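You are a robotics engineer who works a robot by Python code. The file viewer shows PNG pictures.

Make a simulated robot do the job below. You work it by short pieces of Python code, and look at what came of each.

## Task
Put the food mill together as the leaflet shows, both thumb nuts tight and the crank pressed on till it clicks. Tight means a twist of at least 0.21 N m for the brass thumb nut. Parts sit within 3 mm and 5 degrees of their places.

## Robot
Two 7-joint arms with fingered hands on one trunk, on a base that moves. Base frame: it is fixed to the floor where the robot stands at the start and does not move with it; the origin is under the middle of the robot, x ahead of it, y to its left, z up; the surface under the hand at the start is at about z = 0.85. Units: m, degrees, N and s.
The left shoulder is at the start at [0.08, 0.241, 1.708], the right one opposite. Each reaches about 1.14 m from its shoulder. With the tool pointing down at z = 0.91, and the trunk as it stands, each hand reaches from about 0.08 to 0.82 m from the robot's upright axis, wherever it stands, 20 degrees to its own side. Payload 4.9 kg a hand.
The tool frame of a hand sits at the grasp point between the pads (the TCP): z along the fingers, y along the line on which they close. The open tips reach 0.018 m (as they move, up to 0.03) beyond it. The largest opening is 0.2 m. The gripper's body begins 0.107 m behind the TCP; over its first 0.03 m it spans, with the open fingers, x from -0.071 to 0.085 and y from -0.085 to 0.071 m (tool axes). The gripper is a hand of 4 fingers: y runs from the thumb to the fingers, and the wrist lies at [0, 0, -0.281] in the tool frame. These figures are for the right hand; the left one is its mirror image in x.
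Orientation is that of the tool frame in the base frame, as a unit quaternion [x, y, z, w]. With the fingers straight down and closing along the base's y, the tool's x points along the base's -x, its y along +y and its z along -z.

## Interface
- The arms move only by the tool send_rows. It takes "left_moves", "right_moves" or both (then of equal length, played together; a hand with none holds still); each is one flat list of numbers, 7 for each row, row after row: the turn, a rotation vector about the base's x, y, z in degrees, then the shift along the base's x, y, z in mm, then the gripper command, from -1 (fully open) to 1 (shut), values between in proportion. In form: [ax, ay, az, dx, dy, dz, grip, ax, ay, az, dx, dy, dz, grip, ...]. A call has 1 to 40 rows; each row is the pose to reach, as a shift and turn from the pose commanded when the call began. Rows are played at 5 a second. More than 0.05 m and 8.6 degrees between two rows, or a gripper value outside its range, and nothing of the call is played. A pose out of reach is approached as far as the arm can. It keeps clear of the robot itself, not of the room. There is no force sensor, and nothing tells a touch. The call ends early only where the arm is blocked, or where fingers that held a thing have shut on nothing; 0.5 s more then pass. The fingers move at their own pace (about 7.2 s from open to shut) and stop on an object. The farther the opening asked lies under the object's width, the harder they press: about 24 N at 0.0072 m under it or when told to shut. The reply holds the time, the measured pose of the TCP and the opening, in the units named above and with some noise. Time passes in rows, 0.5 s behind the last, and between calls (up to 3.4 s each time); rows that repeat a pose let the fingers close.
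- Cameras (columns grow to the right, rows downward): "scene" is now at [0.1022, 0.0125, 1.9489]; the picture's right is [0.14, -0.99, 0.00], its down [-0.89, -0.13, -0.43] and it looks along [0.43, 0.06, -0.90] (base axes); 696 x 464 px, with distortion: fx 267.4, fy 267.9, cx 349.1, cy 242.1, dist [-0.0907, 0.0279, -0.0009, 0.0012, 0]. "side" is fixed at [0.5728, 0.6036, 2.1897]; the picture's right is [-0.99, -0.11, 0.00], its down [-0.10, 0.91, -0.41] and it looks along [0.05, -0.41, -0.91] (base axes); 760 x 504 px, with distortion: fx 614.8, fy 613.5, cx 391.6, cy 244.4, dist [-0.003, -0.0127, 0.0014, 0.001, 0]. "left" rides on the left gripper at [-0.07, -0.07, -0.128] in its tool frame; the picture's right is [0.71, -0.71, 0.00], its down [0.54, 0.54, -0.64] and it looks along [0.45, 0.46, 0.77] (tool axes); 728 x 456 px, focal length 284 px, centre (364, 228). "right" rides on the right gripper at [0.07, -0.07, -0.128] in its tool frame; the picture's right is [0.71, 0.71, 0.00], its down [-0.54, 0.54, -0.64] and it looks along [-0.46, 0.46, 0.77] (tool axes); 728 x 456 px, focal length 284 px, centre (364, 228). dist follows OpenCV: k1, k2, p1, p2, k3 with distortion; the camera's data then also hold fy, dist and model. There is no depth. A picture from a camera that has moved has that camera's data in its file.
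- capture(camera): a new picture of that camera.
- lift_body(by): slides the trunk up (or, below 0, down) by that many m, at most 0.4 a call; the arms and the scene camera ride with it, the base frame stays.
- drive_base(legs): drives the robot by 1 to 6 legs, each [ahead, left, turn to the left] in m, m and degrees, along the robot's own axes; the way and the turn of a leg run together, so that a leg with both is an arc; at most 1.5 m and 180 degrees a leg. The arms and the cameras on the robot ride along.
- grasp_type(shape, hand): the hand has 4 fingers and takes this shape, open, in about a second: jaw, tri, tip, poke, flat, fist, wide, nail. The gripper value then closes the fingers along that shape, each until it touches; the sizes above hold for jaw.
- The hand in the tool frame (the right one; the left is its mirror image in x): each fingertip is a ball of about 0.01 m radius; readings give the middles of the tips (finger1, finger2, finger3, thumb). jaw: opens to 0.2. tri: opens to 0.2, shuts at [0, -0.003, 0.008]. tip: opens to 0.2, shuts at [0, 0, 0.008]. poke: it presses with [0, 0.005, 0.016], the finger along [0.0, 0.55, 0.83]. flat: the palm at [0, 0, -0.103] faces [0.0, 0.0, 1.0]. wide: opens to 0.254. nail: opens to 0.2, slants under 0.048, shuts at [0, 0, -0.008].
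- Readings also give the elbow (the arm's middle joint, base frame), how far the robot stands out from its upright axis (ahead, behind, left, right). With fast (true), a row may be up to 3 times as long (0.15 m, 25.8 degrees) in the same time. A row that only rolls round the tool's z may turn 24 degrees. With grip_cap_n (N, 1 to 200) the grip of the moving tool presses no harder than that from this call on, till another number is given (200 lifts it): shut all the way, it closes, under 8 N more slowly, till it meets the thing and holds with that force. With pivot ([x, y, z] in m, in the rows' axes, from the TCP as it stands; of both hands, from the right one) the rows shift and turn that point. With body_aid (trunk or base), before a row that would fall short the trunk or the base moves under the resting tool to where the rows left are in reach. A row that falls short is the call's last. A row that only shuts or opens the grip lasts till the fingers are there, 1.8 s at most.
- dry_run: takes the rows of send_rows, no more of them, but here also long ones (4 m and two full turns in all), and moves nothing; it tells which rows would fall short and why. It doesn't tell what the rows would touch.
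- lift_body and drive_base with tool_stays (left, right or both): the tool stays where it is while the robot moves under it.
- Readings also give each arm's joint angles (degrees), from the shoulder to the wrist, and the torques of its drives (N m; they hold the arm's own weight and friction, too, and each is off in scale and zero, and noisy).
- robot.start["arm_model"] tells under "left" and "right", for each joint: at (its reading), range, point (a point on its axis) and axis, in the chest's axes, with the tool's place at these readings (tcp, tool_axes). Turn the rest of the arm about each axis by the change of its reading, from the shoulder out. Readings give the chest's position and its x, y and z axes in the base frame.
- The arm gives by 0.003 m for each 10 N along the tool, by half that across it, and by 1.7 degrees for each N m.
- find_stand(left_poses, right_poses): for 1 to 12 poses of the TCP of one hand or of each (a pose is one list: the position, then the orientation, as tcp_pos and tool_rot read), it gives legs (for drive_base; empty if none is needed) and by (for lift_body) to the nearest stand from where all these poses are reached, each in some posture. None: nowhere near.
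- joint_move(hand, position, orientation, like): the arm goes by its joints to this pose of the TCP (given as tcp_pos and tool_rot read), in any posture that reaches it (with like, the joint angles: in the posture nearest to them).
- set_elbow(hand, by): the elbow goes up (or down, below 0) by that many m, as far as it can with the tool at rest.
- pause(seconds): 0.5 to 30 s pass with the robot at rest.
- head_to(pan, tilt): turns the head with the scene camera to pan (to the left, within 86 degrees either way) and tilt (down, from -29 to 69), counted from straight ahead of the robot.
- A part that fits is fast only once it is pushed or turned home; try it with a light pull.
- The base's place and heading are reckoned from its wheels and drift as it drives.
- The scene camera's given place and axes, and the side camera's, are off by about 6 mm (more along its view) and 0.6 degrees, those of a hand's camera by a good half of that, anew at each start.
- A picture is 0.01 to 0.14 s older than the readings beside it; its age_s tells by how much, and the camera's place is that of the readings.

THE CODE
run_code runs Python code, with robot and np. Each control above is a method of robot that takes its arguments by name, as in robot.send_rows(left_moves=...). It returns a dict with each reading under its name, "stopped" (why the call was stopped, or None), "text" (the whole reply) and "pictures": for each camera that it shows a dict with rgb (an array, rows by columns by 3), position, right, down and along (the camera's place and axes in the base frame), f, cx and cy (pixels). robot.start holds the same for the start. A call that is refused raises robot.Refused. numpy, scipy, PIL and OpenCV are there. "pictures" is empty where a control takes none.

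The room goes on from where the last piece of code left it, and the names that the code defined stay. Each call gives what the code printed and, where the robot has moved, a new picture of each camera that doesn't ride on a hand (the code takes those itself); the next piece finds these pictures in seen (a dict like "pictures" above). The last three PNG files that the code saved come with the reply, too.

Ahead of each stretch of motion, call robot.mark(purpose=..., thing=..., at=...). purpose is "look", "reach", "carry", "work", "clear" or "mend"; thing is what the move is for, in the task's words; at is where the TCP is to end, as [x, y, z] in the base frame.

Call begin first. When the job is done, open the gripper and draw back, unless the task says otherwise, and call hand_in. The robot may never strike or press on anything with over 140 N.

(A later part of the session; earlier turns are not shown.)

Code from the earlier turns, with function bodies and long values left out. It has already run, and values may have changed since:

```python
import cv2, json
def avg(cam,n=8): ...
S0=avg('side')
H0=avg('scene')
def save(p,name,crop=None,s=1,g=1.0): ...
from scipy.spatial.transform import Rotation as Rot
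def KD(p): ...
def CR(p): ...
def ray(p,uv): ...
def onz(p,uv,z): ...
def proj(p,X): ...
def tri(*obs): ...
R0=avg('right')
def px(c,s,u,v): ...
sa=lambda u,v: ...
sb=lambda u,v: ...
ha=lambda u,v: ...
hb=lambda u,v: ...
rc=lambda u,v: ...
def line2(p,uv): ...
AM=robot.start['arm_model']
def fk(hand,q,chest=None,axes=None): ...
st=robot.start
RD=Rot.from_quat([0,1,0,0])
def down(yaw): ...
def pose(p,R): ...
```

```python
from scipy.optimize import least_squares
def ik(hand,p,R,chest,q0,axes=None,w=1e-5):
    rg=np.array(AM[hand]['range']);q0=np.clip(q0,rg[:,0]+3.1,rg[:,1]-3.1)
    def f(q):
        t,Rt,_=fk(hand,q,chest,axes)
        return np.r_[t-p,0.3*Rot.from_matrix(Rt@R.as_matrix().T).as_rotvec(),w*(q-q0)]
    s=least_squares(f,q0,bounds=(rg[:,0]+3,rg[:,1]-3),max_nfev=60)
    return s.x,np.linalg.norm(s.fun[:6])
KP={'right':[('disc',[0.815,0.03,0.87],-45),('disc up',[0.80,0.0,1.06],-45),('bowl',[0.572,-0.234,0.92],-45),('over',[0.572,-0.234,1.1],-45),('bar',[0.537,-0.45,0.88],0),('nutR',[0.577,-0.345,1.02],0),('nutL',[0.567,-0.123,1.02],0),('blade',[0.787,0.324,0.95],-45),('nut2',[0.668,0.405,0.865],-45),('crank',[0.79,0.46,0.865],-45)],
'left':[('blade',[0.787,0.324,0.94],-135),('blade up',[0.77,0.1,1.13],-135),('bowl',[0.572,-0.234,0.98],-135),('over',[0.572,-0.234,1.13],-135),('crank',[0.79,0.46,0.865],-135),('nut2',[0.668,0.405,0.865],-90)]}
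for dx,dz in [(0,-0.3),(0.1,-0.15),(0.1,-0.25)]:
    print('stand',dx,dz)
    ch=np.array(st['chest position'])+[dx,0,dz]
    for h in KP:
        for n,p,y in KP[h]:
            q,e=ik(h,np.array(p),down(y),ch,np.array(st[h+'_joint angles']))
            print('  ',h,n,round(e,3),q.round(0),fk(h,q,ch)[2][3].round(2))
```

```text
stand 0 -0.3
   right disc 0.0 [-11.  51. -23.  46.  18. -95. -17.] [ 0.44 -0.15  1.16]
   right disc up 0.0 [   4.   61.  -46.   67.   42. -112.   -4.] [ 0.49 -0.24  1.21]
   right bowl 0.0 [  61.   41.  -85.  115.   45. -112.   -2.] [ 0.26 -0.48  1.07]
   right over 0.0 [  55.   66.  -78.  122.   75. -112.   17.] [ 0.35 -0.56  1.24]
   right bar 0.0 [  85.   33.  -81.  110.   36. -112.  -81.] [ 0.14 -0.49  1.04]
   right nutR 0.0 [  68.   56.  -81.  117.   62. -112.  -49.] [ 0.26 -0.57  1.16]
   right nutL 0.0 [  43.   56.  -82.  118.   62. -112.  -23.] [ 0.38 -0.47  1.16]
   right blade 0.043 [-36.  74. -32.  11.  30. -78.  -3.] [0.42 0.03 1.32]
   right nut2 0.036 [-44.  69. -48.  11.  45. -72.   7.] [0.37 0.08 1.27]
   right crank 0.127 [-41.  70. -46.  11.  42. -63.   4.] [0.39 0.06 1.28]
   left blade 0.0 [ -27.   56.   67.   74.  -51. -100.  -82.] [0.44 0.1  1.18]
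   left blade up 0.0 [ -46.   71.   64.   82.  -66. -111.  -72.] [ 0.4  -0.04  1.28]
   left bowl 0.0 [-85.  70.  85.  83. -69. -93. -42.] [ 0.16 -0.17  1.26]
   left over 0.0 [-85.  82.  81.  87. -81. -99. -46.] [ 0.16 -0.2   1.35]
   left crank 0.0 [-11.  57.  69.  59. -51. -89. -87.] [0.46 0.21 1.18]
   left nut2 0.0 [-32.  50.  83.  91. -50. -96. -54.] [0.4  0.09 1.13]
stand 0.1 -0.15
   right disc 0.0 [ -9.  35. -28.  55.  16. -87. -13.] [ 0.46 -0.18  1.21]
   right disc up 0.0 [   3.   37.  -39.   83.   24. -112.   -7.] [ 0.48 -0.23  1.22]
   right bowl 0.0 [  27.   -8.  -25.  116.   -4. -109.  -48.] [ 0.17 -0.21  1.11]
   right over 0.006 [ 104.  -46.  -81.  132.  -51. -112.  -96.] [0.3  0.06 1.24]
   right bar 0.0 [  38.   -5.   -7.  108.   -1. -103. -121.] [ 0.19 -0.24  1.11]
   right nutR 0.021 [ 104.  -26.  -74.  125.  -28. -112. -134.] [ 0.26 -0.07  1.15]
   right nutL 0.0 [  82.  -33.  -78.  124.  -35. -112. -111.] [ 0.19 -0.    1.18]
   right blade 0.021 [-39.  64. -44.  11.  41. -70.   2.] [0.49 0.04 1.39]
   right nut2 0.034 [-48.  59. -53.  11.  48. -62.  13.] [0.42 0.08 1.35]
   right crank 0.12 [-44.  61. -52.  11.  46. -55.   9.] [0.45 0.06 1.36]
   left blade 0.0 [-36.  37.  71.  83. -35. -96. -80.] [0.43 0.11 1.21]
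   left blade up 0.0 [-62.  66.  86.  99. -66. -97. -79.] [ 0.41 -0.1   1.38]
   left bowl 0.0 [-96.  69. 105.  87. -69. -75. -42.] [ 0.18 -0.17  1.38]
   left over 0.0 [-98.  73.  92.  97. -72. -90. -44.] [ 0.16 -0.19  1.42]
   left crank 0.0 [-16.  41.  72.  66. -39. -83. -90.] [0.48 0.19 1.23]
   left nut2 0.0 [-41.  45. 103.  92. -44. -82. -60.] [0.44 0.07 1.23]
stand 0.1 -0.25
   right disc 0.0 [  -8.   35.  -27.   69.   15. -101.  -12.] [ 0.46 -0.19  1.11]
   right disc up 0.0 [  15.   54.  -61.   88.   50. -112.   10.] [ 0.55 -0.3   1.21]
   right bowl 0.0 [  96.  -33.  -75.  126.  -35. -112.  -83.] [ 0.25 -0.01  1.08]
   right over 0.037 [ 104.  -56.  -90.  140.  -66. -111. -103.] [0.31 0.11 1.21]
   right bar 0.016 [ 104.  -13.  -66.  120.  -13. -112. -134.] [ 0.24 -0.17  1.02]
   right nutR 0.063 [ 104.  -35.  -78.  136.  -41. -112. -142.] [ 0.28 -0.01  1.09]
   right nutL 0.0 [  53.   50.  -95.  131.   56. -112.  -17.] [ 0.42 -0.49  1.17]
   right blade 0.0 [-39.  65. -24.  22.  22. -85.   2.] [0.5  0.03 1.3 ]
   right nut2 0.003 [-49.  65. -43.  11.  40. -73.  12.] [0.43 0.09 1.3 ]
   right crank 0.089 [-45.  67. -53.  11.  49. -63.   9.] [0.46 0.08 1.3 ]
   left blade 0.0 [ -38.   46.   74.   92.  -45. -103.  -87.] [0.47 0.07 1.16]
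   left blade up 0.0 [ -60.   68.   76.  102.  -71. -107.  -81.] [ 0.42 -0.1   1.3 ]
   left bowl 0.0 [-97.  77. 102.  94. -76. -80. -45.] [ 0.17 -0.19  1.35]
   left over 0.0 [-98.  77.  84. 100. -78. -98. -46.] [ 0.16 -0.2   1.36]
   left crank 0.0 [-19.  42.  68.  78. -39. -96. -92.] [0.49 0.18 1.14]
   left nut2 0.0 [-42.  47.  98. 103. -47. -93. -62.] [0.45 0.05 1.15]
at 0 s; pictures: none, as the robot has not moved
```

```python
for dx,dy,dz in [(0,0,-0.24),(0,0,-0.18),(0.08,0,-0.12),(0.13,0,-0.06)]:
    print('stand',dx,dy,dz)
    ch=np.array(st['chest position'])+[dx,dy,dz]
    for h in KP:
        for n,p,y in KP[h][:7]:
            if n=='over' and h=='right': p=[0.572,-0.234,1.06]
            q0=np.array([30,45,-50,90,35,-108,-30.]) if h=='right' else np.array([20,70,-80,80,65,-90,-30.])
            q,e=ik(h,np.array(p),down(y),ch,q0)
            print('  ',h,n,round(e,3),q.round(0),fk(h,q,ch)[2][3].round(2))
```

```text
stand 0 0 -0.24
   right disc 0.0 [ -7.  55. -46.  35.  37. -82. -13.] [ 0.46 -0.16  1.24]
   right disc up 0.0 [   3.   56.  -45.   65.   38. -108.   -6.] [ 0.47 -0.23  1.24]
   right bowl 0.0 [  62.   29.  -82.  110.   31. -112.  -14.] [ 0.22 -0.42  1.08]
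   right over 0.0 [  58.   54.  -83.  119.   59. -112.    8.] [ 0.31 -0.53  1.21]
   right bar 0.0 [  85.   22.  -76.  105.   23. -110.  -93.] [ 0.14 -0.42  1.06]
   right nutR 0.0 [  70.   48.  -82.  115.   52. -112.  -55.] [ 0.24 -0.54  1.17]
   right nutL 0.0 [  45.   48.  -83.  116.   52. -112.  -29.] [ 0.35 -0.45  1.17]
   left blade 0.0 [ 42.  61. -82.  70.  61. -87. -19.] [0.4  0.47 1.26]
   left blade up 0.0 [  26.   71.  -73.   81.   68. -103.    6.] [0.48 0.39 1.34]
   left bowl 0.0 [ -5.  58. -77.  80.  57. -96.  34.] [0.46 0.17 1.24]
   left over 0.0 [  -5.   69.  -73.   86.   67. -105.   40.] [0.5  0.16 1.32]
   left crank 0.0 [ 44.  60. -82.  52.  62. -78. -36.] [0.39 0.48 1.25]
   left nut2 0.0 [ 63.  46. -83.  85.  45. -92.  19.] [0.27 0.51 1.16]
stand 0 0 -0.18
   right disc 0.004 [-17.  60. -35.  11.  32. -69. -21.] [ 0.46 -0.1   1.33]
   right disc up 0.0 [   3.   54.  -46.   61.   36. -102.   -8.] [ 0.46 -0.23  1.29]
   right bowl 0.0 [  48.   10.  -55.  105.    9. -111.  -35.] [ 0.18 -0.3   1.09]
   right over 0.0 [  60.   45.  -85.  116.   49. -112.    1.] [ 0.28 -0.49  1.21]
   right bar 0.0 [  67.    9.  -48.   99.    7. -105. -108.] [ 0.15 -0.32  1.09]
   right nutR 0.0 [  71.   37.  -81.  111.   40. -112.  -65.] [ 0.21 -0.49  1.18]
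   right nutL 0.0 [  47.   37.  -83.  112.   41. -112.  -39.] [ 0.3  -0.41  1.18]
   left blade 0.0 [ 40.  58. -83.  63.  59. -82. -21.] [0.4  0.46 1.3 ]
   left blade up 0.0 [ 26.  67. -76.  80.  65. -99.   4.] [0.47 0.39 1.36]
   left bowl 0.0 [ -6.  55. -78.  75.  54. -91.  32.] [0.45 0.16 1.28]
   left over 0.0 [  -5.   64.  -74.   84.   63. -102.   38.] [0.48 0.17 1.35]
   left crank 0.0 [ 39.  58. -81.  41.  62. -71. -41.] [0.4  0.45 1.3 ]
   left nut2 0.0 [ 61.  44. -84.  78.  44. -86.  16.] [0.27 0.49 1.21]
stand 0.08 0 -0.12
   right disc 0.0 [ -4.  43. -50.  42.  33. -76.  -9.] [ 0.49 -0.18  1.28]
   right disc up 0.0 [   8.   42.  -50.   76.   32. -104.   -3.] [ 0.48 -0.26  1.27]
   right bowl 0.0 [  39.   -7.  -36.  109.   -4. -104.  -49.] [ 0.16 -0.21  1.14]
   right over 0.0 [  77.   35. -100.  124.   38. -112.   -4.] [ 0.26 -0.48  1.22]
   right bar 0.0 [  49.   -4.  -19.  102.   -1.  -99. -120.] [ 0.18 -0.24  1.14]
   right nutR 0.0 [  86.   47. -107.  118.   45.  -98.  -55.] [ 0.22 -0.56  1.28]
   right nutL 0.0 [  61.   37. -103.  119.   37. -105.  -33.] [ 0.32 -0.45  1.22]
   left blade 0.0 [ 51.  52. -91.  75.  54. -80. -16.] [0.42 0.49 1.31]
   left blade up 0.0 [  33.   59.  -81.   93.   59. -100.   10.] [0.51 0.42 1.36]
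   left bowl 0.0 [ -5.  47. -81.  81.  46. -90.  37.] [0.49 0.17 1.29]
   left over 0.0 [  -4.   55.  -77.   93.   56. -103.   44.] [0.53 0.17 1.34]
   left crank 0.0 [ 52.  51. -89.  55.  56. -70. -35.] [0.41 0.49 1.31]
   left nut2 0.0 [ 74.  40. -98.  84.  41. -81.  18.] [0.28 0.51 1.24]
stand 0.13 0 -0.06
   right disc 0.0 [ -3.  38. -52.  44.  30. -72.  -7.] [ 0.5  -0.19  1.31]
   right disc up 0.0 [  12.   34.  -54.   81.   28. -102.   -2.] [ 0.48 -0.26  1.29]
   right bowl 0.0 [ 33. -14. -27. 108.  -6. -95. -52.] [ 0.16 -0.19  1.2 ]
   right over 0.0 [  85.   42. -117.  125.   37. -100.    2.] [ 0.27 -0.52  1.3 ]
   right bar 0.0 [  43.   -9.   -9.   99.   -2.  -90. -124.] [ 0.2  -0.22  1.2 ]
   right nutR 0.0 [  89.   54. -121.  118.   44.  -85.  -49.] [ 0.25 -0.59  1.37]
   right nutL 0.0 [  64.   43. -119.  119.   37.  -94.  -25.] [ 0.37 -0.49  1.31]
   left blade 0.0 [ 56.  49. -98.  78.  50. -76. -15.] [0.43 0.49 1.35]
   left blade up 0.0 [ 38.  53. -87.  99.  53. -98.  12.] [0.52 0.43 1.38]
   left bowl 0.0 [ -6.  41. -83.  80.  41. -87.  39.] [0.5  0.17 1.31]
   left over 0.0 [  -4.   48.  -79.   95.   49. -101.   46.] [0.55 0.18 1.36]
   left crank 0.0 [ 56.  47. -94.  56.  54. -65. -35.] [0.43 0.49 1.34]
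   left nut2 0.0 [  80.   41. -109.   83.   41.  -72.   20.] [0.3  0.51 1.3 ]
at 0 s; pictures: none, as the robot has not moved
```

```python
ch=np.array(st['chest position'])
Rv=Rot.from_euler('y',-15,degrees=True)*down(-139)
campos=np.array([0.46,0.255,0.99])+0.36*np.array([-np.cos(np.radians(52)),0.04,np.sin(np.radians(52))])
pv=campos-Rv.apply([-0.07,-0.07,-0.128]);print(pv,Rv.apply([0,0,1]),Rv.apply([0.45,0.46,0.77]))
print([ (pv+Rv.apply(t)).round(3) for t in st['left_fingertips']])
q0=np.array(st['left_joint angles'])
for seed in ([70,50,-100,120,50,-95,10.],[-40,50,100,120,-50,-95,-90.]):
    q,e=ik('left',pv,Rv,ch,np.array(seed));print(q.round(0),e,fk('left',q,ch)[2][3])
    for s in np.linspace(0,1,7):
        t,Rt,pts=fk('left',q0+(q-q0)*s,ch);print('   ',t.round(2),Rt[:,2].round(2),pts[3].round(2))
CMD={h:[np.array(st[h+'_tcp_pos']),Rot.from_quat(st[h+'_tool_rot']),-1.0] for h in ('left','right')}
def row(h,p,R,g):
    return list((R*CMD[h][1].inv()).as_rotvec(degrees=True))+list(1000*(np.array(p)-CMD[h][0]))+[float(g)]
r=robot.dry_run(left_moves=row('left',pv,Rv,-1));print(r['text'])
```

```text
[0.3669 0.2625 1.1756] [ 0.2588 -0.     -0.9659] [ 0.8188 -0.0519 -0.5778]
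[array([0.289, 0.19 , 1.146]), array([0.439, 0.18 , 1.187]), array([0.449, 0.335, 1.19 ]), array([0.299, 0.345, 1.15 ])]
[  94.   60. -136.  144.   25.  -85.   13.] 0.0071927149359212695 [0.0811 0.6148 1.4598]
    [0.36 0.83 1.21] [ 0.01  0.   -1.  ] [0.44 0.42 1.5 ]
    [0.34 1.   1.54] [ 0.    0.64 -0.77] [0.4  0.49 1.52]
    [0.42 0.96 1.84] [ 0.11  0.95 -0.28] [0.36 0.54 1.53]
    [0.6  0.79 1.92] [0.43 0.9  0.06] [0.31 0.58 1.53]
    [0.74 0.59 1.74] [ 0.77  0.64 -0.07] [0.25 0.6  1.51]
    [0.67 0.42 1.41] [ 0.75  0.33 -0.57] [0.17 0.62 1.48]
    [0.37 0.26 1.17] [ 0.25 -0.   -0.97] [0.08 0.61 1.46]
[ -89.   55.  136.  144.  -22.  -91. -115.] 0.007133580539946883 [ 0.1173 -0.1085  1.4273]
    [0.36 0.83 1.21] [ 0.01  0.   -1.  ] [0.44 0.42 1.5 ]
    [0.46 0.71 1.18] [ 0.11 -0.03 -0.99] [0.47 0.3  1.49]
    [0.51 0.57 1.15] [ 0.16 -0.06 -0.98] [0.46 0.18 1.48]
    [0.51 0.45 1.14] [ 0.19 -0.08 -0.98] [0.41 0.06 1.46]
    [0.48 0.35 1.13] [ 0.2  -0.08 -0.98] [ 0.33 -0.03  1.45]
    [0.42 0.29 1.14] [ 0.21 -0.05 -0.98] [ 0.23 -0.09  1.44]
    [0.37 0.26 1.17] [ 0.25 -0.   -0.97] [ 0.12 -0.11  1.43]
every row is in reach
left fingertips at the last pose, as now bent (base frame): [[0.287, 0.189, 1.148], [0.437, 0.178, 1.188], [0.448, 0.333, 1.191], [0.298, 0.344, 1.151]]
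at 0 s; pictures: scene, side
```

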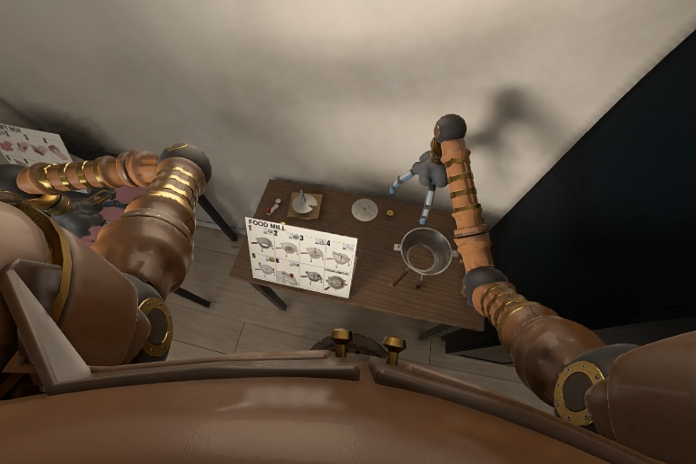

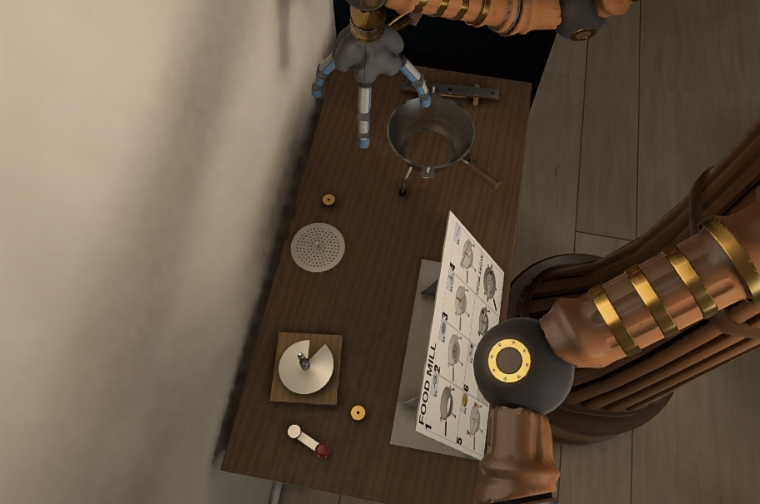

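```python
qh,e=ik('left',np.array([0.74,0.33,1.27]),down(-139),ch,np.array([30,70,-70,70,60,-95,-20.]));print(qh.round(0),e)
CAMT={'left':np.array([-0.07,-0.07,-0.128]),'right':np.array([0.07,-0.07,-0.128])}
vfree=np.array([np.sin(np.radians(25))*.707,np.sin(np.radians(25))*.707,np.cos(np.radians(25))])
LC=np.array([0.45,0.255,0.975]);LN=np.array([-0.866,0.06,0.5])
rg=np.array(AM['left']['range'])
def f(q):
    t,Rt,pts=fk('left',q,ch);c=t+Rt@CAMT['left'];d=LC-c;n=np.linalg.norm(d);d/=n
    return np.r_[10*(Rt@vfree-d),20*(n-0.38),10*max(0,0.8+d@LN),0.004*(q-q0),0.004*(q-qh),0.05*max(0,q[3]-128)]
rng=np.random.default_rng(0);sols=[]
for i in range(25):
    s=least_squares(f,rng.uniform(rg[:,0]+10,rg[:,1]-10),bounds=(rg[:,0]+8,rg[:,1]-8),max_nfev=60)
    if all(np.abs(s.x-x).max()>15 for _,x in sols): sols.append((s.cost,s.x))
sols.sort(key=lambda a:a[0])
for c,q in sols[:4]:
    print(round(c,3),q.round(0))
    for a,b in ((q0,q),(q,qh)):
      for s in np.linspace(0,1,5)[1:]:
        t,Rt,pts=fk('left',a+(b-a)*s,ch);print('   ',t.round(2),Rt[:,2].round(2),pts[3].round(2))
```

```text
[  49.   61.  -76.   86.   60. -100.  -18.] 9.101761402437627e-07
0.379 [  32.  -26.   21.  128.   55. -107.  -17.]
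    [0.3  0.86 1.2 ] [ 0.07  0.24 -0.97] [0.34 0.4  1.38]
    [0.32 0.81 1.18] [ 0.24  0.29 -0.93] [0.21 0.34 1.29]
    [0.35 0.62 1.14] [ 0.42 -0.   -0.91] [0.07 0.26 1.26]
    [0.33 0.32 1.15] [ 0.43 -0.55 -0.72] [-0.06  0.17  1.29]
    [0.54 0.26 1.22] [ 0.41 -0.69 -0.59] [0.09 0.24 1.26]
    [0.66 0.2  1.29] [ 0.26 -0.69 -0.68] [0.22 0.33 1.29]
    [0.72 0.2  1.3 ] [ 0.11 -0.45 -0.88] [0.32 0.43 1.38]
    [0.74 0.33 1.27] [-0. -0. -1.] [0.37 0.51 1.5 ]
0.399 [   3.  -24.  -38.  129.  -47. -107.  -13.]
    [0.35 0.85 1.3 ] [-0.32  0.38 -0.87] [0.37 0.36 1.39]
    [0.46 0.73 1.31] [-0.26  0.71 -0.66] [0.26 0.3  1.3 ]
    [0.51 0.46 1.22] [ 0.05  0.76 -0.65] [0.1  0.24 1.26]
    [0.35 0.14 1.14] [ 0.22  0.46 -0.86] [-0.07  0.21  1.29]
    [0.51 0.06 1.14] [ 0.3   0.17 -0.94] [0.1  0.21 1.26]
    [0.64 0.06 1.17] [ 0.29  0.02 -0.96] [0.24 0.28 1.29]
    [0.72 0.16 1.21] [ 0.17 -0.01 -0.98] [0.34 0.39 1.37]
    [0.74 0.33 1.27] [-0. -0. -1.] [0.37 0.51 1.5 ]
0.658 [ 11. -58.  -4.  99.  -5.  28. -23.]
    [0.3  0.95 1.2 ] [-0.23  0.67 -0.7 ] [0.31 0.36 1.34]
    [0.41 0.88 1.15] [ 0.24  0.9  -0.38] [0.12 0.28 1.26]
    [0.43 0.57 1.01] [ 0.76  0.53 -0.37] [-0.09  0.21  1.29]
    [0.23 0.21 1.  ] [ 0.93  0.08 -0.35] [-0.27  0.17  1.43]
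    [0.55 0.12 1.  ] [ 0.91 -0.07 -0.41] [-0.08  0.16  1.3 ]
    [0.76 0.05 1.12] [ 0.78 -0.4  -0.47] [0.13 0.24 1.26]
    [0.81 0.1  1.2 ] [ 0.45 -0.47 -0.76] [0.3  0.37 1.34]
    [0.74 0.33 1.27] [-0. -0. -1.] [0.37 0.51 1.5 ]
0.832 [  -4.   67.  139.  127.  -42. -107.  116.]
    [0.37 0.73 1.17] [ 0.17 -0.13 -0.98] [0.45 0.38 1.51]
    [0.36 0.62 1.13] [ 0.3  -0.24 -0.92] [0.47 0.34 1.51]
    [0.35 0.5  1.12] [ 0.4  -0.33 -0.86] [0.48 0.29 1.51]
    [0.32 0.39 1.12] [ 0.45 -0.39 -0.8 ] [0.48 0.24 1.51]
    [0.49 0.8  1.44] [ 0.71  0.32 -0.62] [0.48 0.35 1.53]
    [0.71 0.72 1.8 ] [ 0.91  0.27 -0.32] [0.46 0.42 1.55]
    [0.87 0.43 1.69] [ 0.75 -0.03 -0.66] [0.43 0.47 1.54]
    [0.74 0.33 1.27] [-0. -0. -1.] [0.37 0.51 1.5 ]
at 0 s; pictures: none, as the robot has not moved
```

```python
def f(q):
    t,Rt,pts=fk('left',q,ch);c=t+Rt@CAMT['left'];d=LC-c;n=np.linalg.norm(d);d/=n
    return np.r_[10*(Rt@vfree-d),20*(n-0.40),10*max(0,0.75+d@LN),0.004*(q-q0),0.004*(q-qh),0.05*max(0,q[3]-132),20*max(0,0.36-pts[3][1])]
s=least_squares(f,[32,-26,21,128,55,-100,-17.],bounds=(rg[:,0]+8,rg[:,1]-8));qv=s.x;print(s.cost,qv.round(0))
for a,b in ((q0,qv),(qv,qh)):
      for u in np.linspace(0,1,7)[1:]:
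        t,Rt,pts=fk('left',a+(b-a)*u,ch);print('   ',t.round(2),Rt[:,2].round(2),pts[3].round(2),pts[5].round(2),(t+Rt@CAMT['left']).round(2))
t,Rt,pts=fk('left',qv,ch);print([(t+Rt@x).round(3) for x in np.array(st['left_fingertips'])])
```

```text
0.48772348548108746 [ -27.  -29.   53.  133.   55. -107.  -22.]
    [0.37 0.8  1.17] [ 0.07  0.11 -0.99] [0.4  0.36 1.41] [0.36 0.77 1.45] [0.43 0.71 1.29]
    [0.4  0.76 1.15] [ 0.17  0.19 -0.97] [0.32 0.3  1.34] [0.35 0.71 1.42] [0.42 0.65 1.27]
    [0.43 0.7  1.16] [ 0.3   0.18 -0.94] [0.23 0.27 1.28] [0.35 0.65 1.42] [0.41 0.58 1.26]
    [0.45 0.59 1.16] [ 0.39  0.04 -0.92] [0.12 0.27 1.26] [0.34 0.58 1.42] [0.38 0.5  1.26]
    [0.43 0.46 1.17] [ 0.36 -0.2  -0.91] [0.01 0.3  1.27] [0.33 0.52 1.42] [0.32 0.41 1.27]
    [0.35 0.33 1.18] [ 0.16 -0.46 -0.88] [-0.07  0.36  1.3 ] [0.31 0.46 1.43] [0.24 0.35 1.3 ]
    [0.45 0.18 1.19] [ 0.17 -0.69 -0.7 ] [0.02 0.28 1.26] [0.4  0.38 1.39] [0.33 0.24 1.29]
    [0.55 0.08 1.26] [ 0.15 -0.79 -0.59] [0.13 0.25 1.26] [0.51 0.3  1.42] [0.44 0.16 1.33]
    [0.63 0.03 1.32] [ 0.11 -0.78 -0.61] [0.24 0.26 1.29] [0.6  0.25 1.5 ] [0.52 0.13 1.39]
    [0.69 0.04 1.35] [ 0.09 -0.65 -0.75] [0.33 0.32 1.34] [0.67 0.23 1.56] [0.59 0.14 1.43]
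    [0.74 0.14 1.32] [ 0.08 -0.38 -0.92] [0.37 0.41 1.41] [0.71 0.24 1.58] [0.63 0.2  1.42]
    [0.74 0.33 1.27] [-0. -0. -1.] [0.37 0.51 1.5 ] [0.74 0.33 1.55] [0.64 0.34 1.4 ]
[array([0.31 , 0.236, 1.217]), array([0.452, 0.3  , 1.209]), array([0.393, 0.423, 1.135]), array([0.252, 0.359, 1.143])]
at 0 s; pictures: none, as the robot has not moved
```

```python
LAST=dict(st)
def show(r,hs=('left','right')):
    LAST.update({k:v for k,v in r.items() if k!='pictures'})
    print('t',r.get('clock'),'stopped',r.get('stopped'),'chest',r.get('chest position'),'base',r.get('robot x, y, heading'))
    for h in hs:
        R=Rot.from_quat(r[h+'_tool_rot'])
        print(h,'tcp',r[h+'_tcp_pos'],'err mm',(1000*(np.array(r[h+'_tcp_pos'])-CMD[h][0])).round(1),'rot err',(R*CMD[h][1].inv()).as_rotvec(degrees=True).round(2),'w',r[h+'_width'])
        print('   q',r[h+'_joint angles'],'tq',r[h+'_joint torques'],'elbow',r[h+'_elbow'])
def jmove(h,p,R,like=None):
    kw={} if like is None else {'like':[float(x) for x in like]}
    r=robot.joint_move(hand=h,position=[float(x) for x in p],orientation=[float(x) for x in R.as_quat()],**kw)
    CMD[h][0]=np.array(p,float);CMD[h][1]=R;show(r,[h]);return r
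robot.mark(purpose='look',thing='leaflet',at=[float(x) for x in t])
r=jmove('left',t,Rot.from_matrix(Rt),qv)
L1=avg('left');save(L1,'a.png')
save(L1,'b.png',(190,0,540,320),3.5)
```

```text
t 7.5 stopped None chest [0.004, 0.0014, 1.708] base [-0.001, -0.002, -0.2]
left tcp [0.3498, 0.3334, 1.1812] err mm [-0.6  0.4 -1.4] rot err [ 0.25 -0.    0.13] w 0.1999
   q [-33.1, -33.7, 55.2, 133.4, 57.3, -101.5, -18.7] tq [1.92, -7.32, 7.18, 16.35, 0.61, 0.18, 0.28] elbow [-0.0911, 0.3925, 1.3238]
at 8 s; pictures: scene, side, a.png, b.png
```

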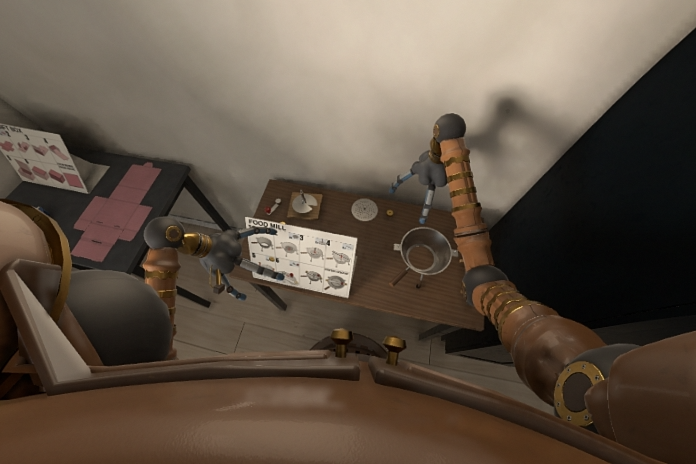

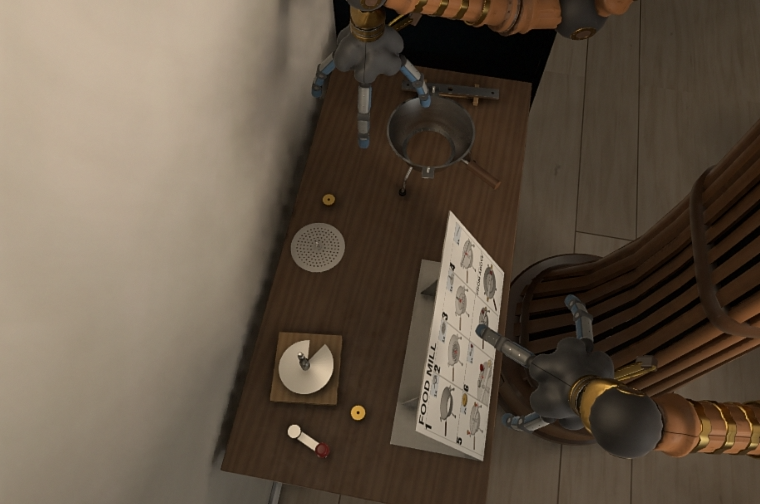

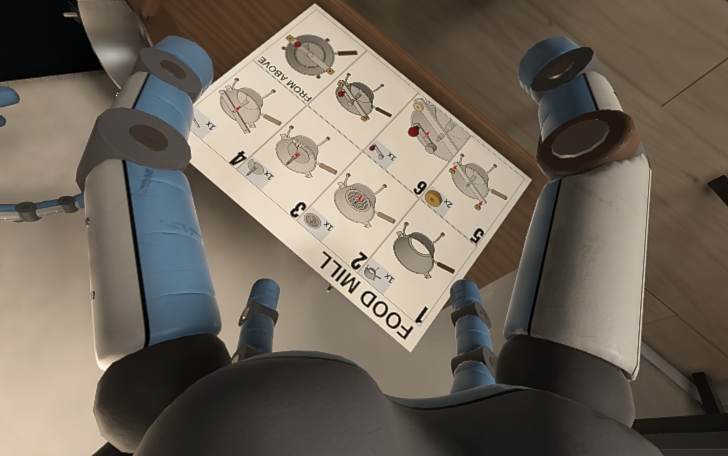

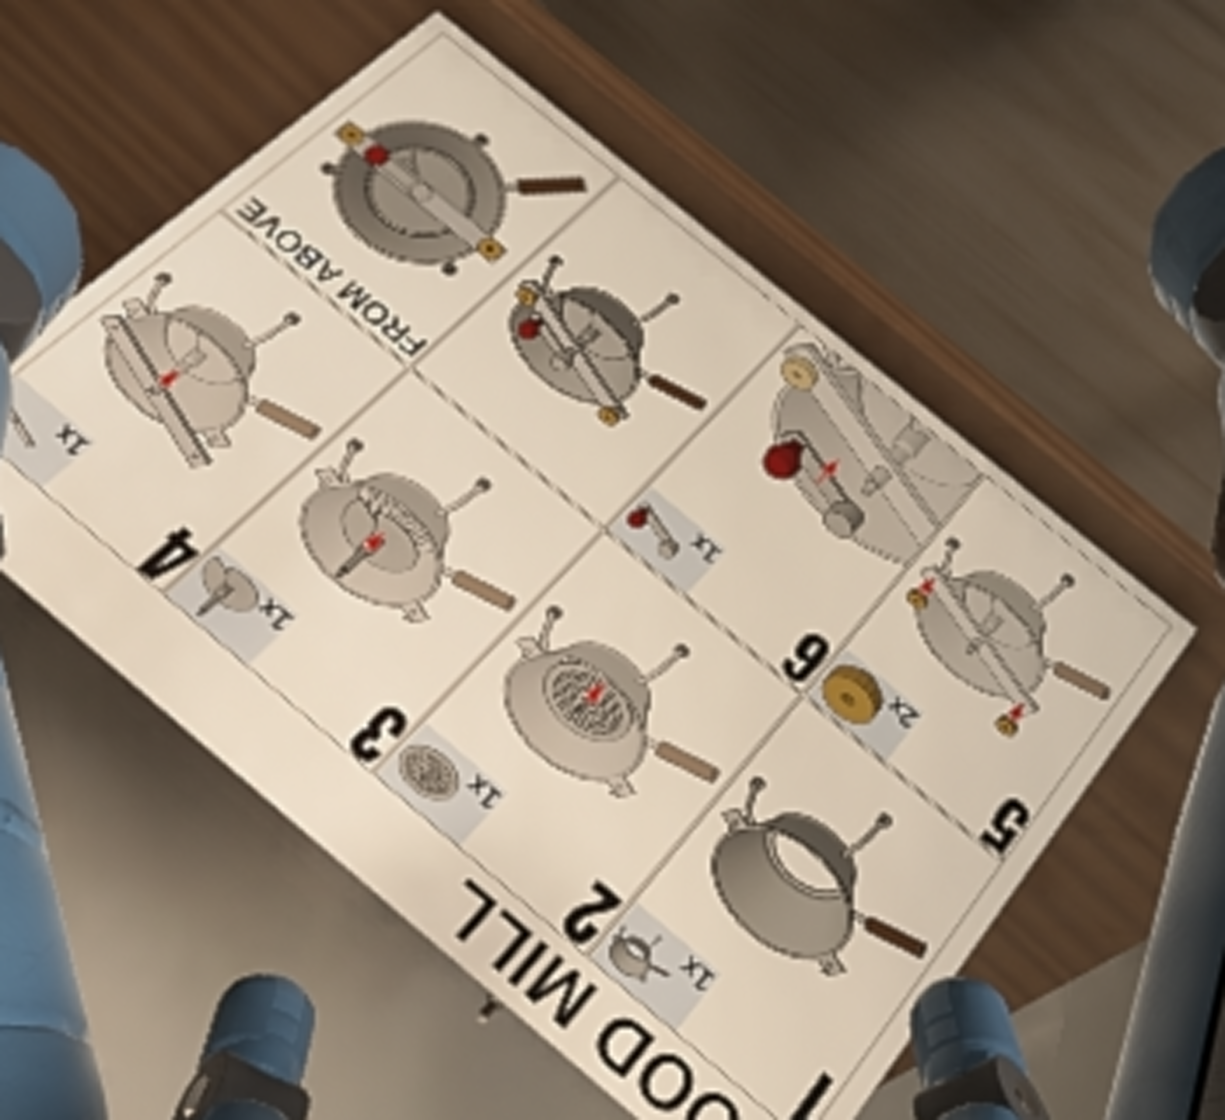

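```python
S1=avg('side');H1=avg('scene');R1=avg('right');L1=avg('left',16)
def inter(a,b,c,d):
    l=np.cross(np.r_[a,1],np.r_[b,1]);m=np.cross(np.r_[c,1],np.r_[d,1]);x=np.cross(l,m);return x[:2]/x[2]
lp=lambda u,v:px((190,0),3.5,u,v)
TL=(411,351.5);BL=lp(1196,630);BR=lp(437,11);TR=inter(BR,lp(15,345),TL,lp(5,580))
W,Hh=2520,1800
M=cv2.getPerspectiveTransform(np.float32([TL,TR,BR,BL]),np.float32([[0,0],[W,0],[W,Hh],[0,Hh]]))
leaf=cv2.warpPerspective(L1['rgb'].astype(np.float32),M,(W,Hh),flags=cv2.INTER_LANCZOS4)
save(leaf,'a.png',(640,200,2520,960),0.85,1.3);save(leaf,'b.png',(0,960,1280,1760),1.1,1.3);save(leaf,'c.png',(1240,960,2520,1760),1.1,1.0)
```

```text
at 8 s; pictures: a.png, b.png, c.png
```

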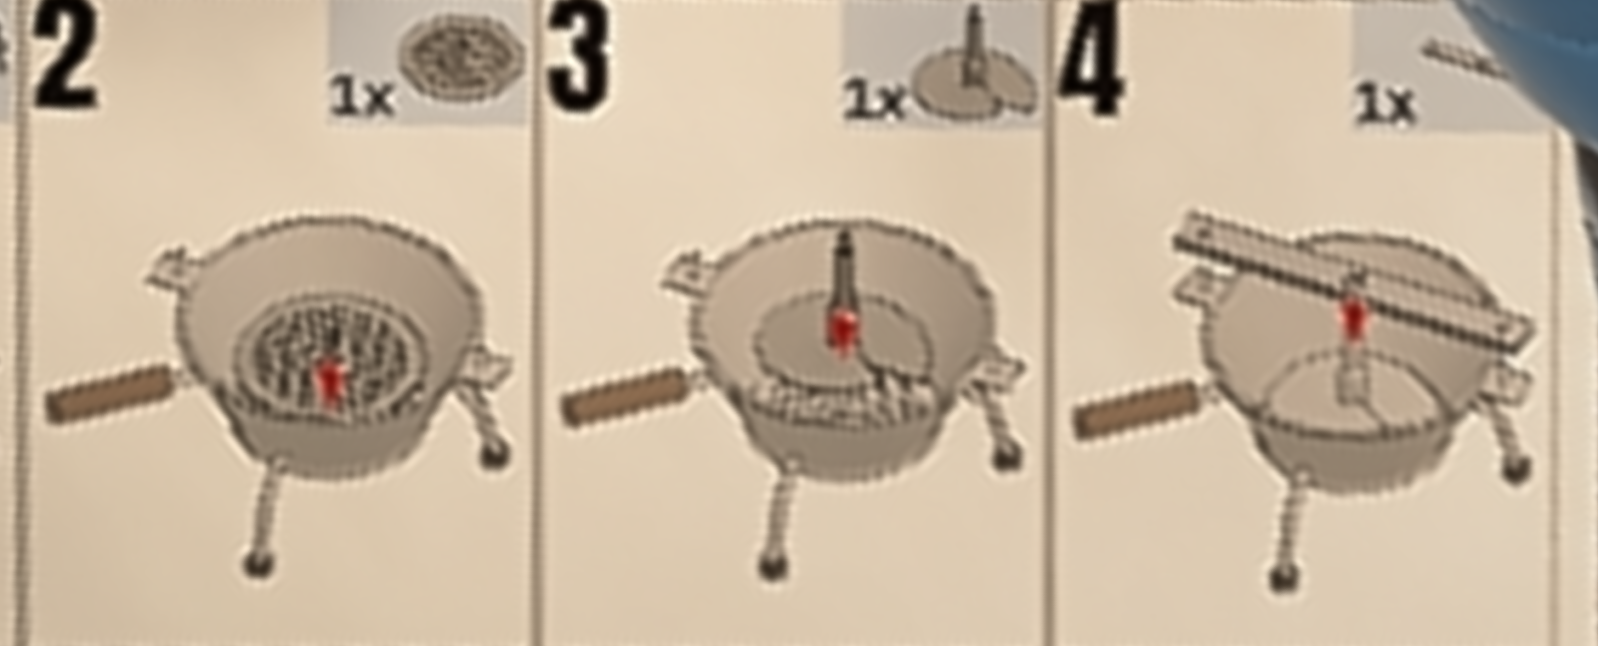

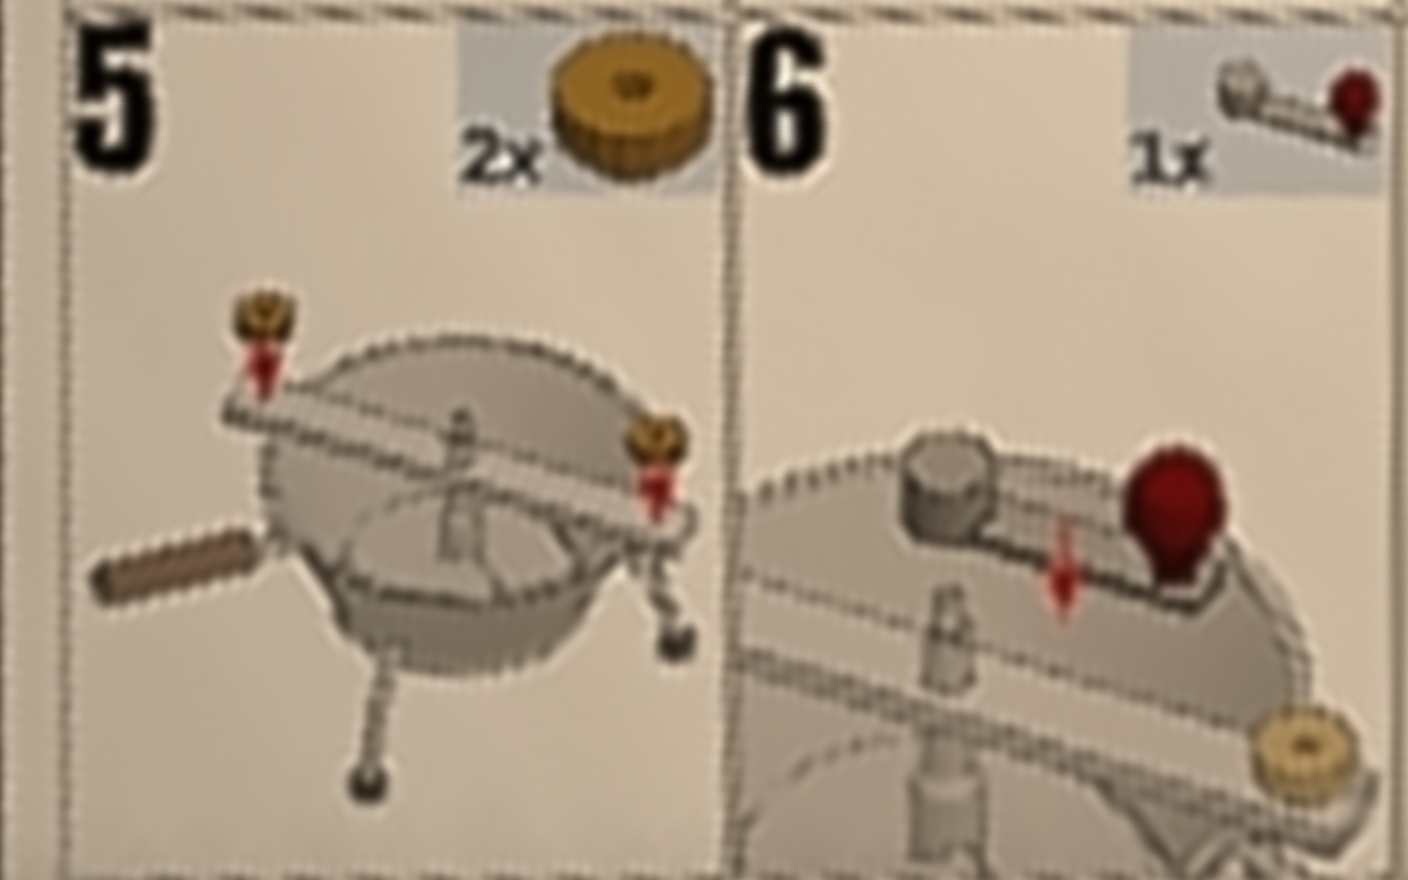

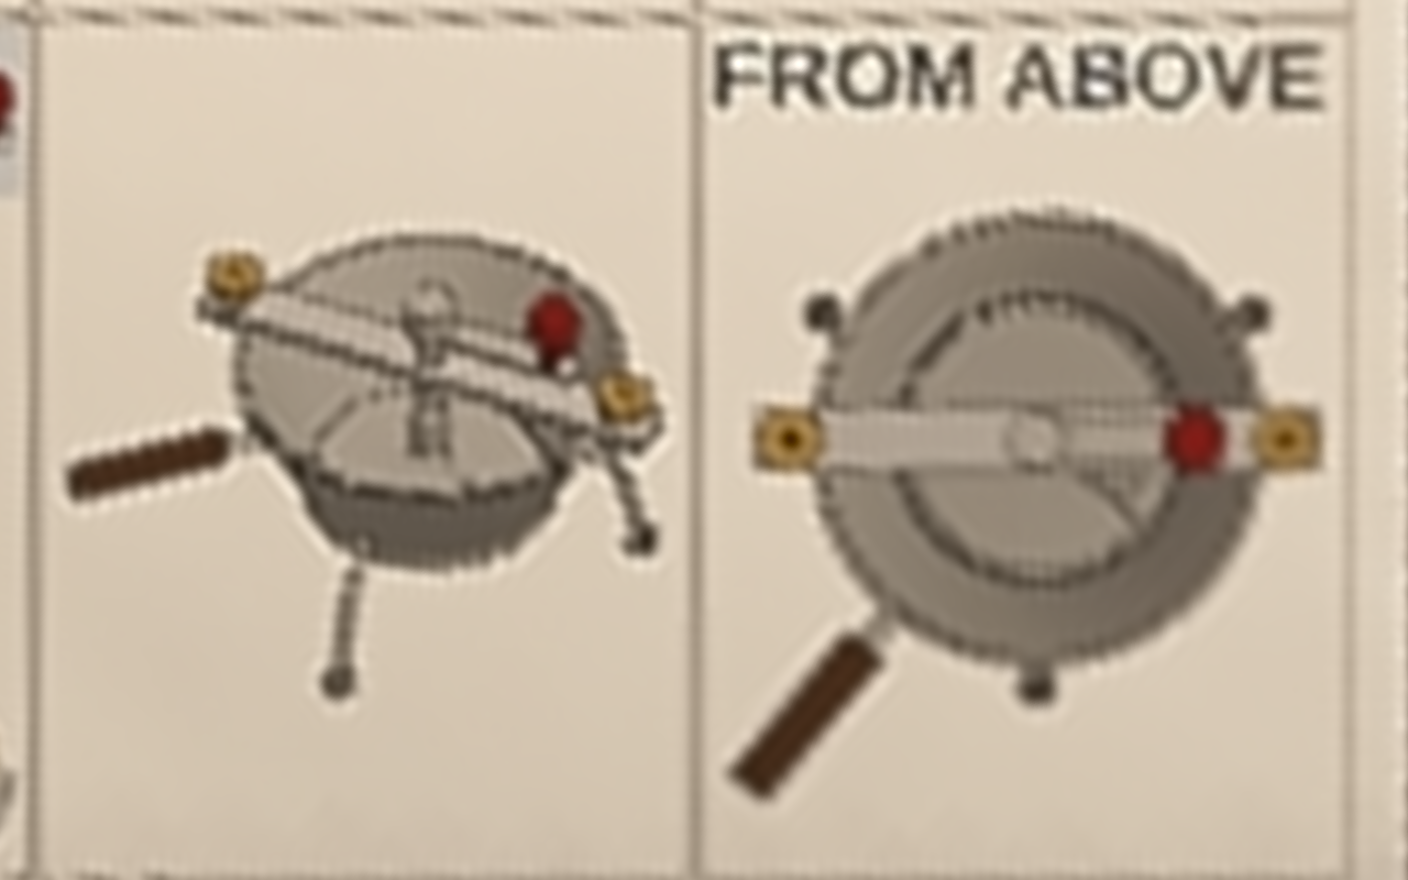

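```python
from scipy.spatial.transform import Slerp
from scipy.ndimage import gaussian_filter1d
def G(w): return float(np.clip(1-10*w,-1,1))
def plan(h,wps,vmax=0.04,amax=7.0,blend=0.04,n=None):
    # wps: list of (p,R); returns dense smooth path sampled into rows
    P=[CMD[h][0]]+[np.array(w[0],float) for w in wps];Rs=[CMD[h][1]]+[w[1] for w in wps]
    seg=[max(np.linalg.norm(P[i+1]-P[i])/vmax,np.degrees((Rs[i+1]*Rs[i].inv()).magnitude())/amax,1e-3) for i in range(len(wps))]
    T=np.r_[0,np.cumsum(seg)];tt=np.linspace(0,T[-1],600)
    X=np.array([np.interp(tt,T,[p[k] for p in P]) for k in range(3)]).T
    if len(wps)>1 and blend>0:
        sg=0.5*blend/vmax/T[-1]*600;m=min(599,int(4*sg)+1)
        Xp=np.r_[2*X[0]-X[m:0:-1],X,2*X[-1]-X[-2:-m-2:-1]]
        X=gaussian_filter1d(Xp,sg,axis=0)[m:-m]
    if n is None: n=max(2,int(np.ceil(T[-1]*1.25))+1)
    u=np.linspace(0,1,n+1)[1:];a=0.2
    s=np.where(u<a,u*u/(2*a*(1-a)),np.where(u>1-a,1-(1-u)**2/(2*a*(1-a)),(u-a/2)/(1-a)))*T[-1]
    s=np.clip(s,0,T[-1]);sl=Slerp(T,Rot.concatenate(Rs))
    out=[(np.array([np.interp(x,tt,X[:,k]) for k in range(3)]),sl(x)) for x in s];out[-1]=(P[-1],Rs[-1])
    return out
def play(paths,grips=None,dry=False,quiet=False,**kw):
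    grips=grips or {}
    n=len(next(iter(paths.values())));gs={}
    for h in paths:
        g=grips.get(h,CMD[h][2]);gs[h]=list(g) if np.ndim(g) else [g]*n
    if dry:
        idx=np.unique(np.linspace(0,n-1,min(n,40)).round().astype(int))
        r=robot.dry_run(**{h+'_moves':[float(x) for i in idx for x in row(h,*paths[h][i],gs[h][i])] for h in paths});print(n,'rows:',r['text']);return r
    for a in range(0,n,40):
        b=min(n,a+40)
        r=robot.send_rows(**{h+'_moves':[float(x) for i in range(a,b) for x in row(h,*paths[h][i],gs[h][i])] for h in paths},**kw)
        for h in paths: CMD[h]=[paths[h][b-1][0].copy(),paths[h][b-1][1],gs[h][b-1]]
        if r['stopped']: print('STOP',r['text']);break
    if quiet: LAST.update({k:v for k,v in r.items() if k!='pictures'})
    else: show(r,list(paths))
    return r
pl=plan('left',[([0.50,0.36,1.27],Rot.from_euler('y',-25,degrees=True)*Rot.from_euler('x',-22,degrees=True)*down(-139)),([0.73,0.33,1.33],Rot.from_euler('y',-15,degrees=True)*down(-139))],n=26)
pr=plan('right',[([0.785,0.015,1.20],down(-49))],n=26)
play({'left':pl,'right':pr},{'left':G(0.06),'right':G(0.06)},dry=True)
```

```text
26 rows: left hand would fall short: row 21, 22, 23, 24, 25, 26 (row 21: joint 1, 2 at its end (1 is at the shoulder); short by 0.024 m and 2.0 degrees; another posture of the arm reaches the last pose; with body_aid the robot looks for a place from which the rows are in reach)
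left fingertips at the last pose, as now bent (base frame): [[0.652, 0.258, 1.301], [0.802, 0.247, 1.341], [0.812, 0.402, 1.344], [0.662, 0.413, 1.304]]
right fingertips at the last pose, as now bent (base frame): [[0.711, 0.097, 1.192], [0.865, 0.086, 1.192], [0.854, -0.068, 1.192], [0.7, -0.057, 1.192]]
at 8 s; pictures: scene, side
```

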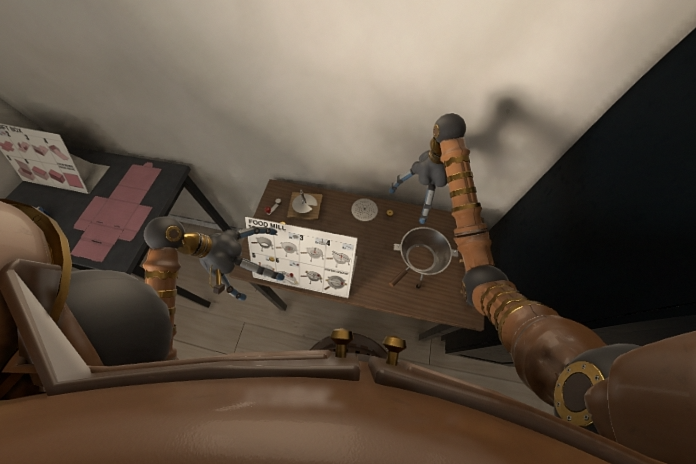

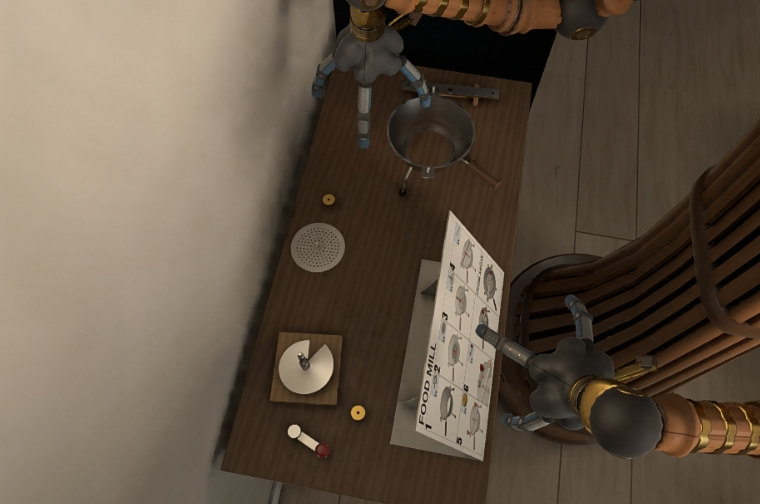

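```python
qc=np.array(LAST['left_joint angles'])
for p,R in [([0.72,0.35,1.33],down(-139)),([0.72,0.36,1.33],Rot.from_euler('y',-10,degrees=True)*down(-139)),([0.62,0.42,1.30],Rot.from_euler('y',-20,degrees=True)*Rot.from_euler('x',-20,degrees=True)*down(-139))]:
    q,e=ik('left',np.array(p),R,ch,np.array([30,55,-55,90,55,-100,-20.]));print(q.round(0),e)
    for u in np.linspace(0,1,7)[1:]:
        t,Rt,pts=fk('left',qc+(q-qc)*u,ch);print('   ',t.round(2),Rt[:,2].round(2),pts[3].round(2))
```

```text
[  49.   57.  -65.   92.   55. -112.  -21.] 5.238941350418542e-07
    [0.42 0.19 1.18] [ 0.15 -0.68 -0.72] [-0.01  0.3   1.27]
    [0.52 0.09 1.24] [ 0.14 -0.78 -0.61] [0.09 0.25 1.26]
    [0.6  0.05 1.3 ] [ 0.11 -0.78 -0.62] [0.21 0.26 1.28]
    [0.67 0.08 1.35] [ 0.1  -0.65 -0.75] [0.3  0.31 1.33]
    [0.72 0.17 1.35] [ 0.09 -0.39 -0.92] [0.36 0.4  1.39]
    [0.72 0.35 1.33] [ 0. -0. -1.] [0.36 0.51 1.48]
[  54.   50.  -63.  101.   46. -109.  -24.] 8.114199049592088e-07
    [0.42 0.2  1.18] [ 0.18 -0.64 -0.74] [-0.02  0.3   1.28]
    [0.51 0.12 1.23] [ 0.2  -0.74 -0.65] [0.08 0.25 1.26]
    [0.6  0.09 1.3 ] [ 0.22 -0.73 -0.65] [0.19 0.26 1.27]
    [0.67 0.12 1.34] [ 0.24 -0.61 -0.75] [0.27 0.31 1.31]
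    [0.72 0.2  1.35] [ 0.25 -0.36 -0.9 ] [0.32 0.4  1.37]
    [0.72 0.36 1.33] [ 0.17 -0.   -0.98] [0.32 0.5  1.44]
[  73.   29.  -52.  112.   52. -108.  -48.] 1.8949171246157808e-06
    [0.39 0.24 1.18] [ 0.21 -0.61 -0.76] [-0.05  0.3   1.28]
    [0.47 0.19 1.21] [ 0.28 -0.7  -0.66] [0.02 0.25 1.26]
    [0.55 0.19 1.26] [ 0.35 -0.71 -0.61] [0.1  0.25 1.26]
    [0.61 0.23 1.3 ] [ 0.39 -0.65 -0.65] [0.17 0.29 1.27]
    [0.64 0.31 1.32] [ 0.39 -0.53 -0.75] [0.2  0.37 1.29]
    [0.62 0.42 1.3 ] [ 0.32 -0.34 -0.88] [0.18 0.46 1.33]
at 8 s; pictures: none, as the robot has not moved
```

```python
robot.mark(purpose='reach',thing='blade',at=[0.73,0.34,1.33])
r=jmove('left',p,R,q)
L2=avg('left');S2=avg('side');save(L2,'a.png')
pl=plan('left',[([0.745,0.335,1.33],Rot.from_euler('y',-8,degrees=True)*down(-139))],n=20)
pr=plan('right',[([0.785,0.015,1.20],down(-49))],n=20)
play({'left':pl,'right':pr},{'left':G(0.06),'right':G(0.06)},dry=True)
```

```text
t 14.4 stopped None chest [0.0065, 0.0023, 1.7087] base [-0.001, -0.002, -0.2]
left tcp [0.6181, 0.4203, 1.2989] err mm [-1.9  0.3 -1.1] rot err [-0.17 -0.25  0.12] w 0.1999
   q [73.5, 28.3, -52.4, 113.0, 51.7, -108.0, -47.9] tq [1.11, 14.39, 7.24, 15.01, 0.32, 0.5, 0.25] elbow [0.1769, 0.4543, 1.3261]
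20 rows: every row is in reach
left fingertips at the last pose, as now bent (base frame): [[0.664, 0.263, 1.311], [0.818, 0.252, 1.332], [0.828, 0.407, 1.334], [0.675, 0.418, 1.312]]
right fingertips at the last pose, as now bent (base frame): [[0.711, 0.097, 1.192], [0.865, 0.086, 1.192], [0.854, -0.068, 1.192], [0.7, -0.057, 1.192]]
at 14 s; pictures: scene, side, a.png
```

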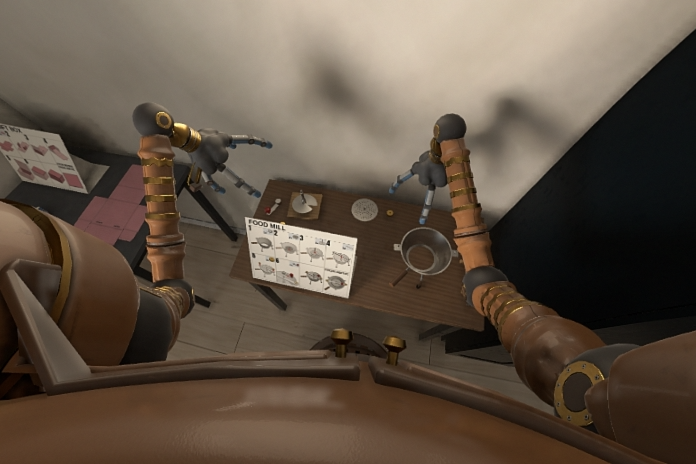

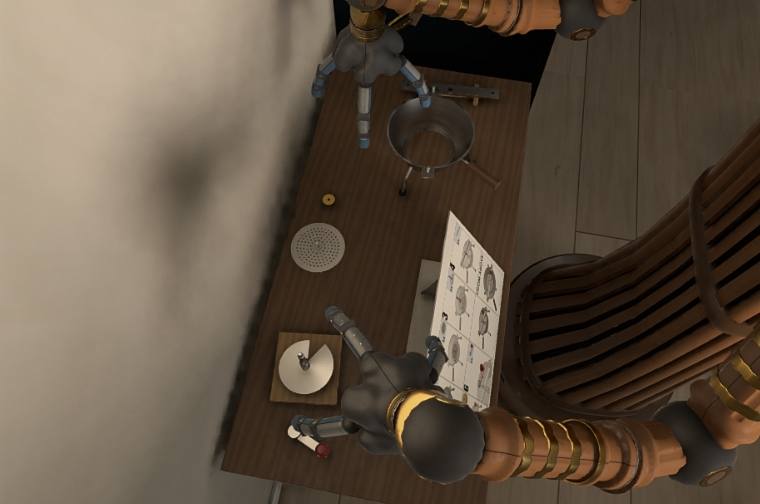

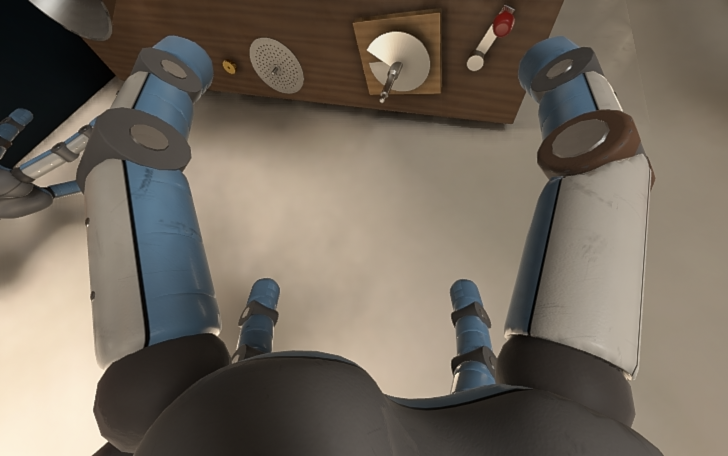

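```python
robot.mark(purpose='reach',thing='sieve disc',at=[0.785,0.015,0.98])
r=play({'left':pl,'right':pr},{'left':G(0.06),'right':G(0.06)})
R3=avg('right');L3=avg('left');S3=avg('side');save(R3,'a.png');save(L3,'b.png')
```

```text
t 19.4 stopped None chest [0.0082, 0.0039, 1.7071] base [-0.001, -0.002, -0.2]
left tcp [0.7454, 0.3347, 1.3287] err mm [ 0.4 -0.3 -1.3] rot err [-0.06  0.01 -0.17] w 0.0598
   q [51.7, 58.5, -70.0, 97.0, 54.2, -103.9, -16.9] tq [1.42, 20.96, 15.54, 10.36, -0.05, -0.08, 0.27] elbow [0.351, 0.5216, 1.4841]
right tcp [0.7836, 0.0145, 1.1995] err mm [-1.4 -0.5 -0.5] rot err [-0.1   0.05  0.07] w 0.0588
   q [-8.3, 44.3, -22.5, 63.8, 16.0, -105.1, -12.0] tq [0.26, 50.97, 6.32, 18.14, 0.24, 0.05, -0.07] elbow [0.4128, -0.1778, 1.4158]
at 19 s; pictures: scene, side, a.png, b.png
```

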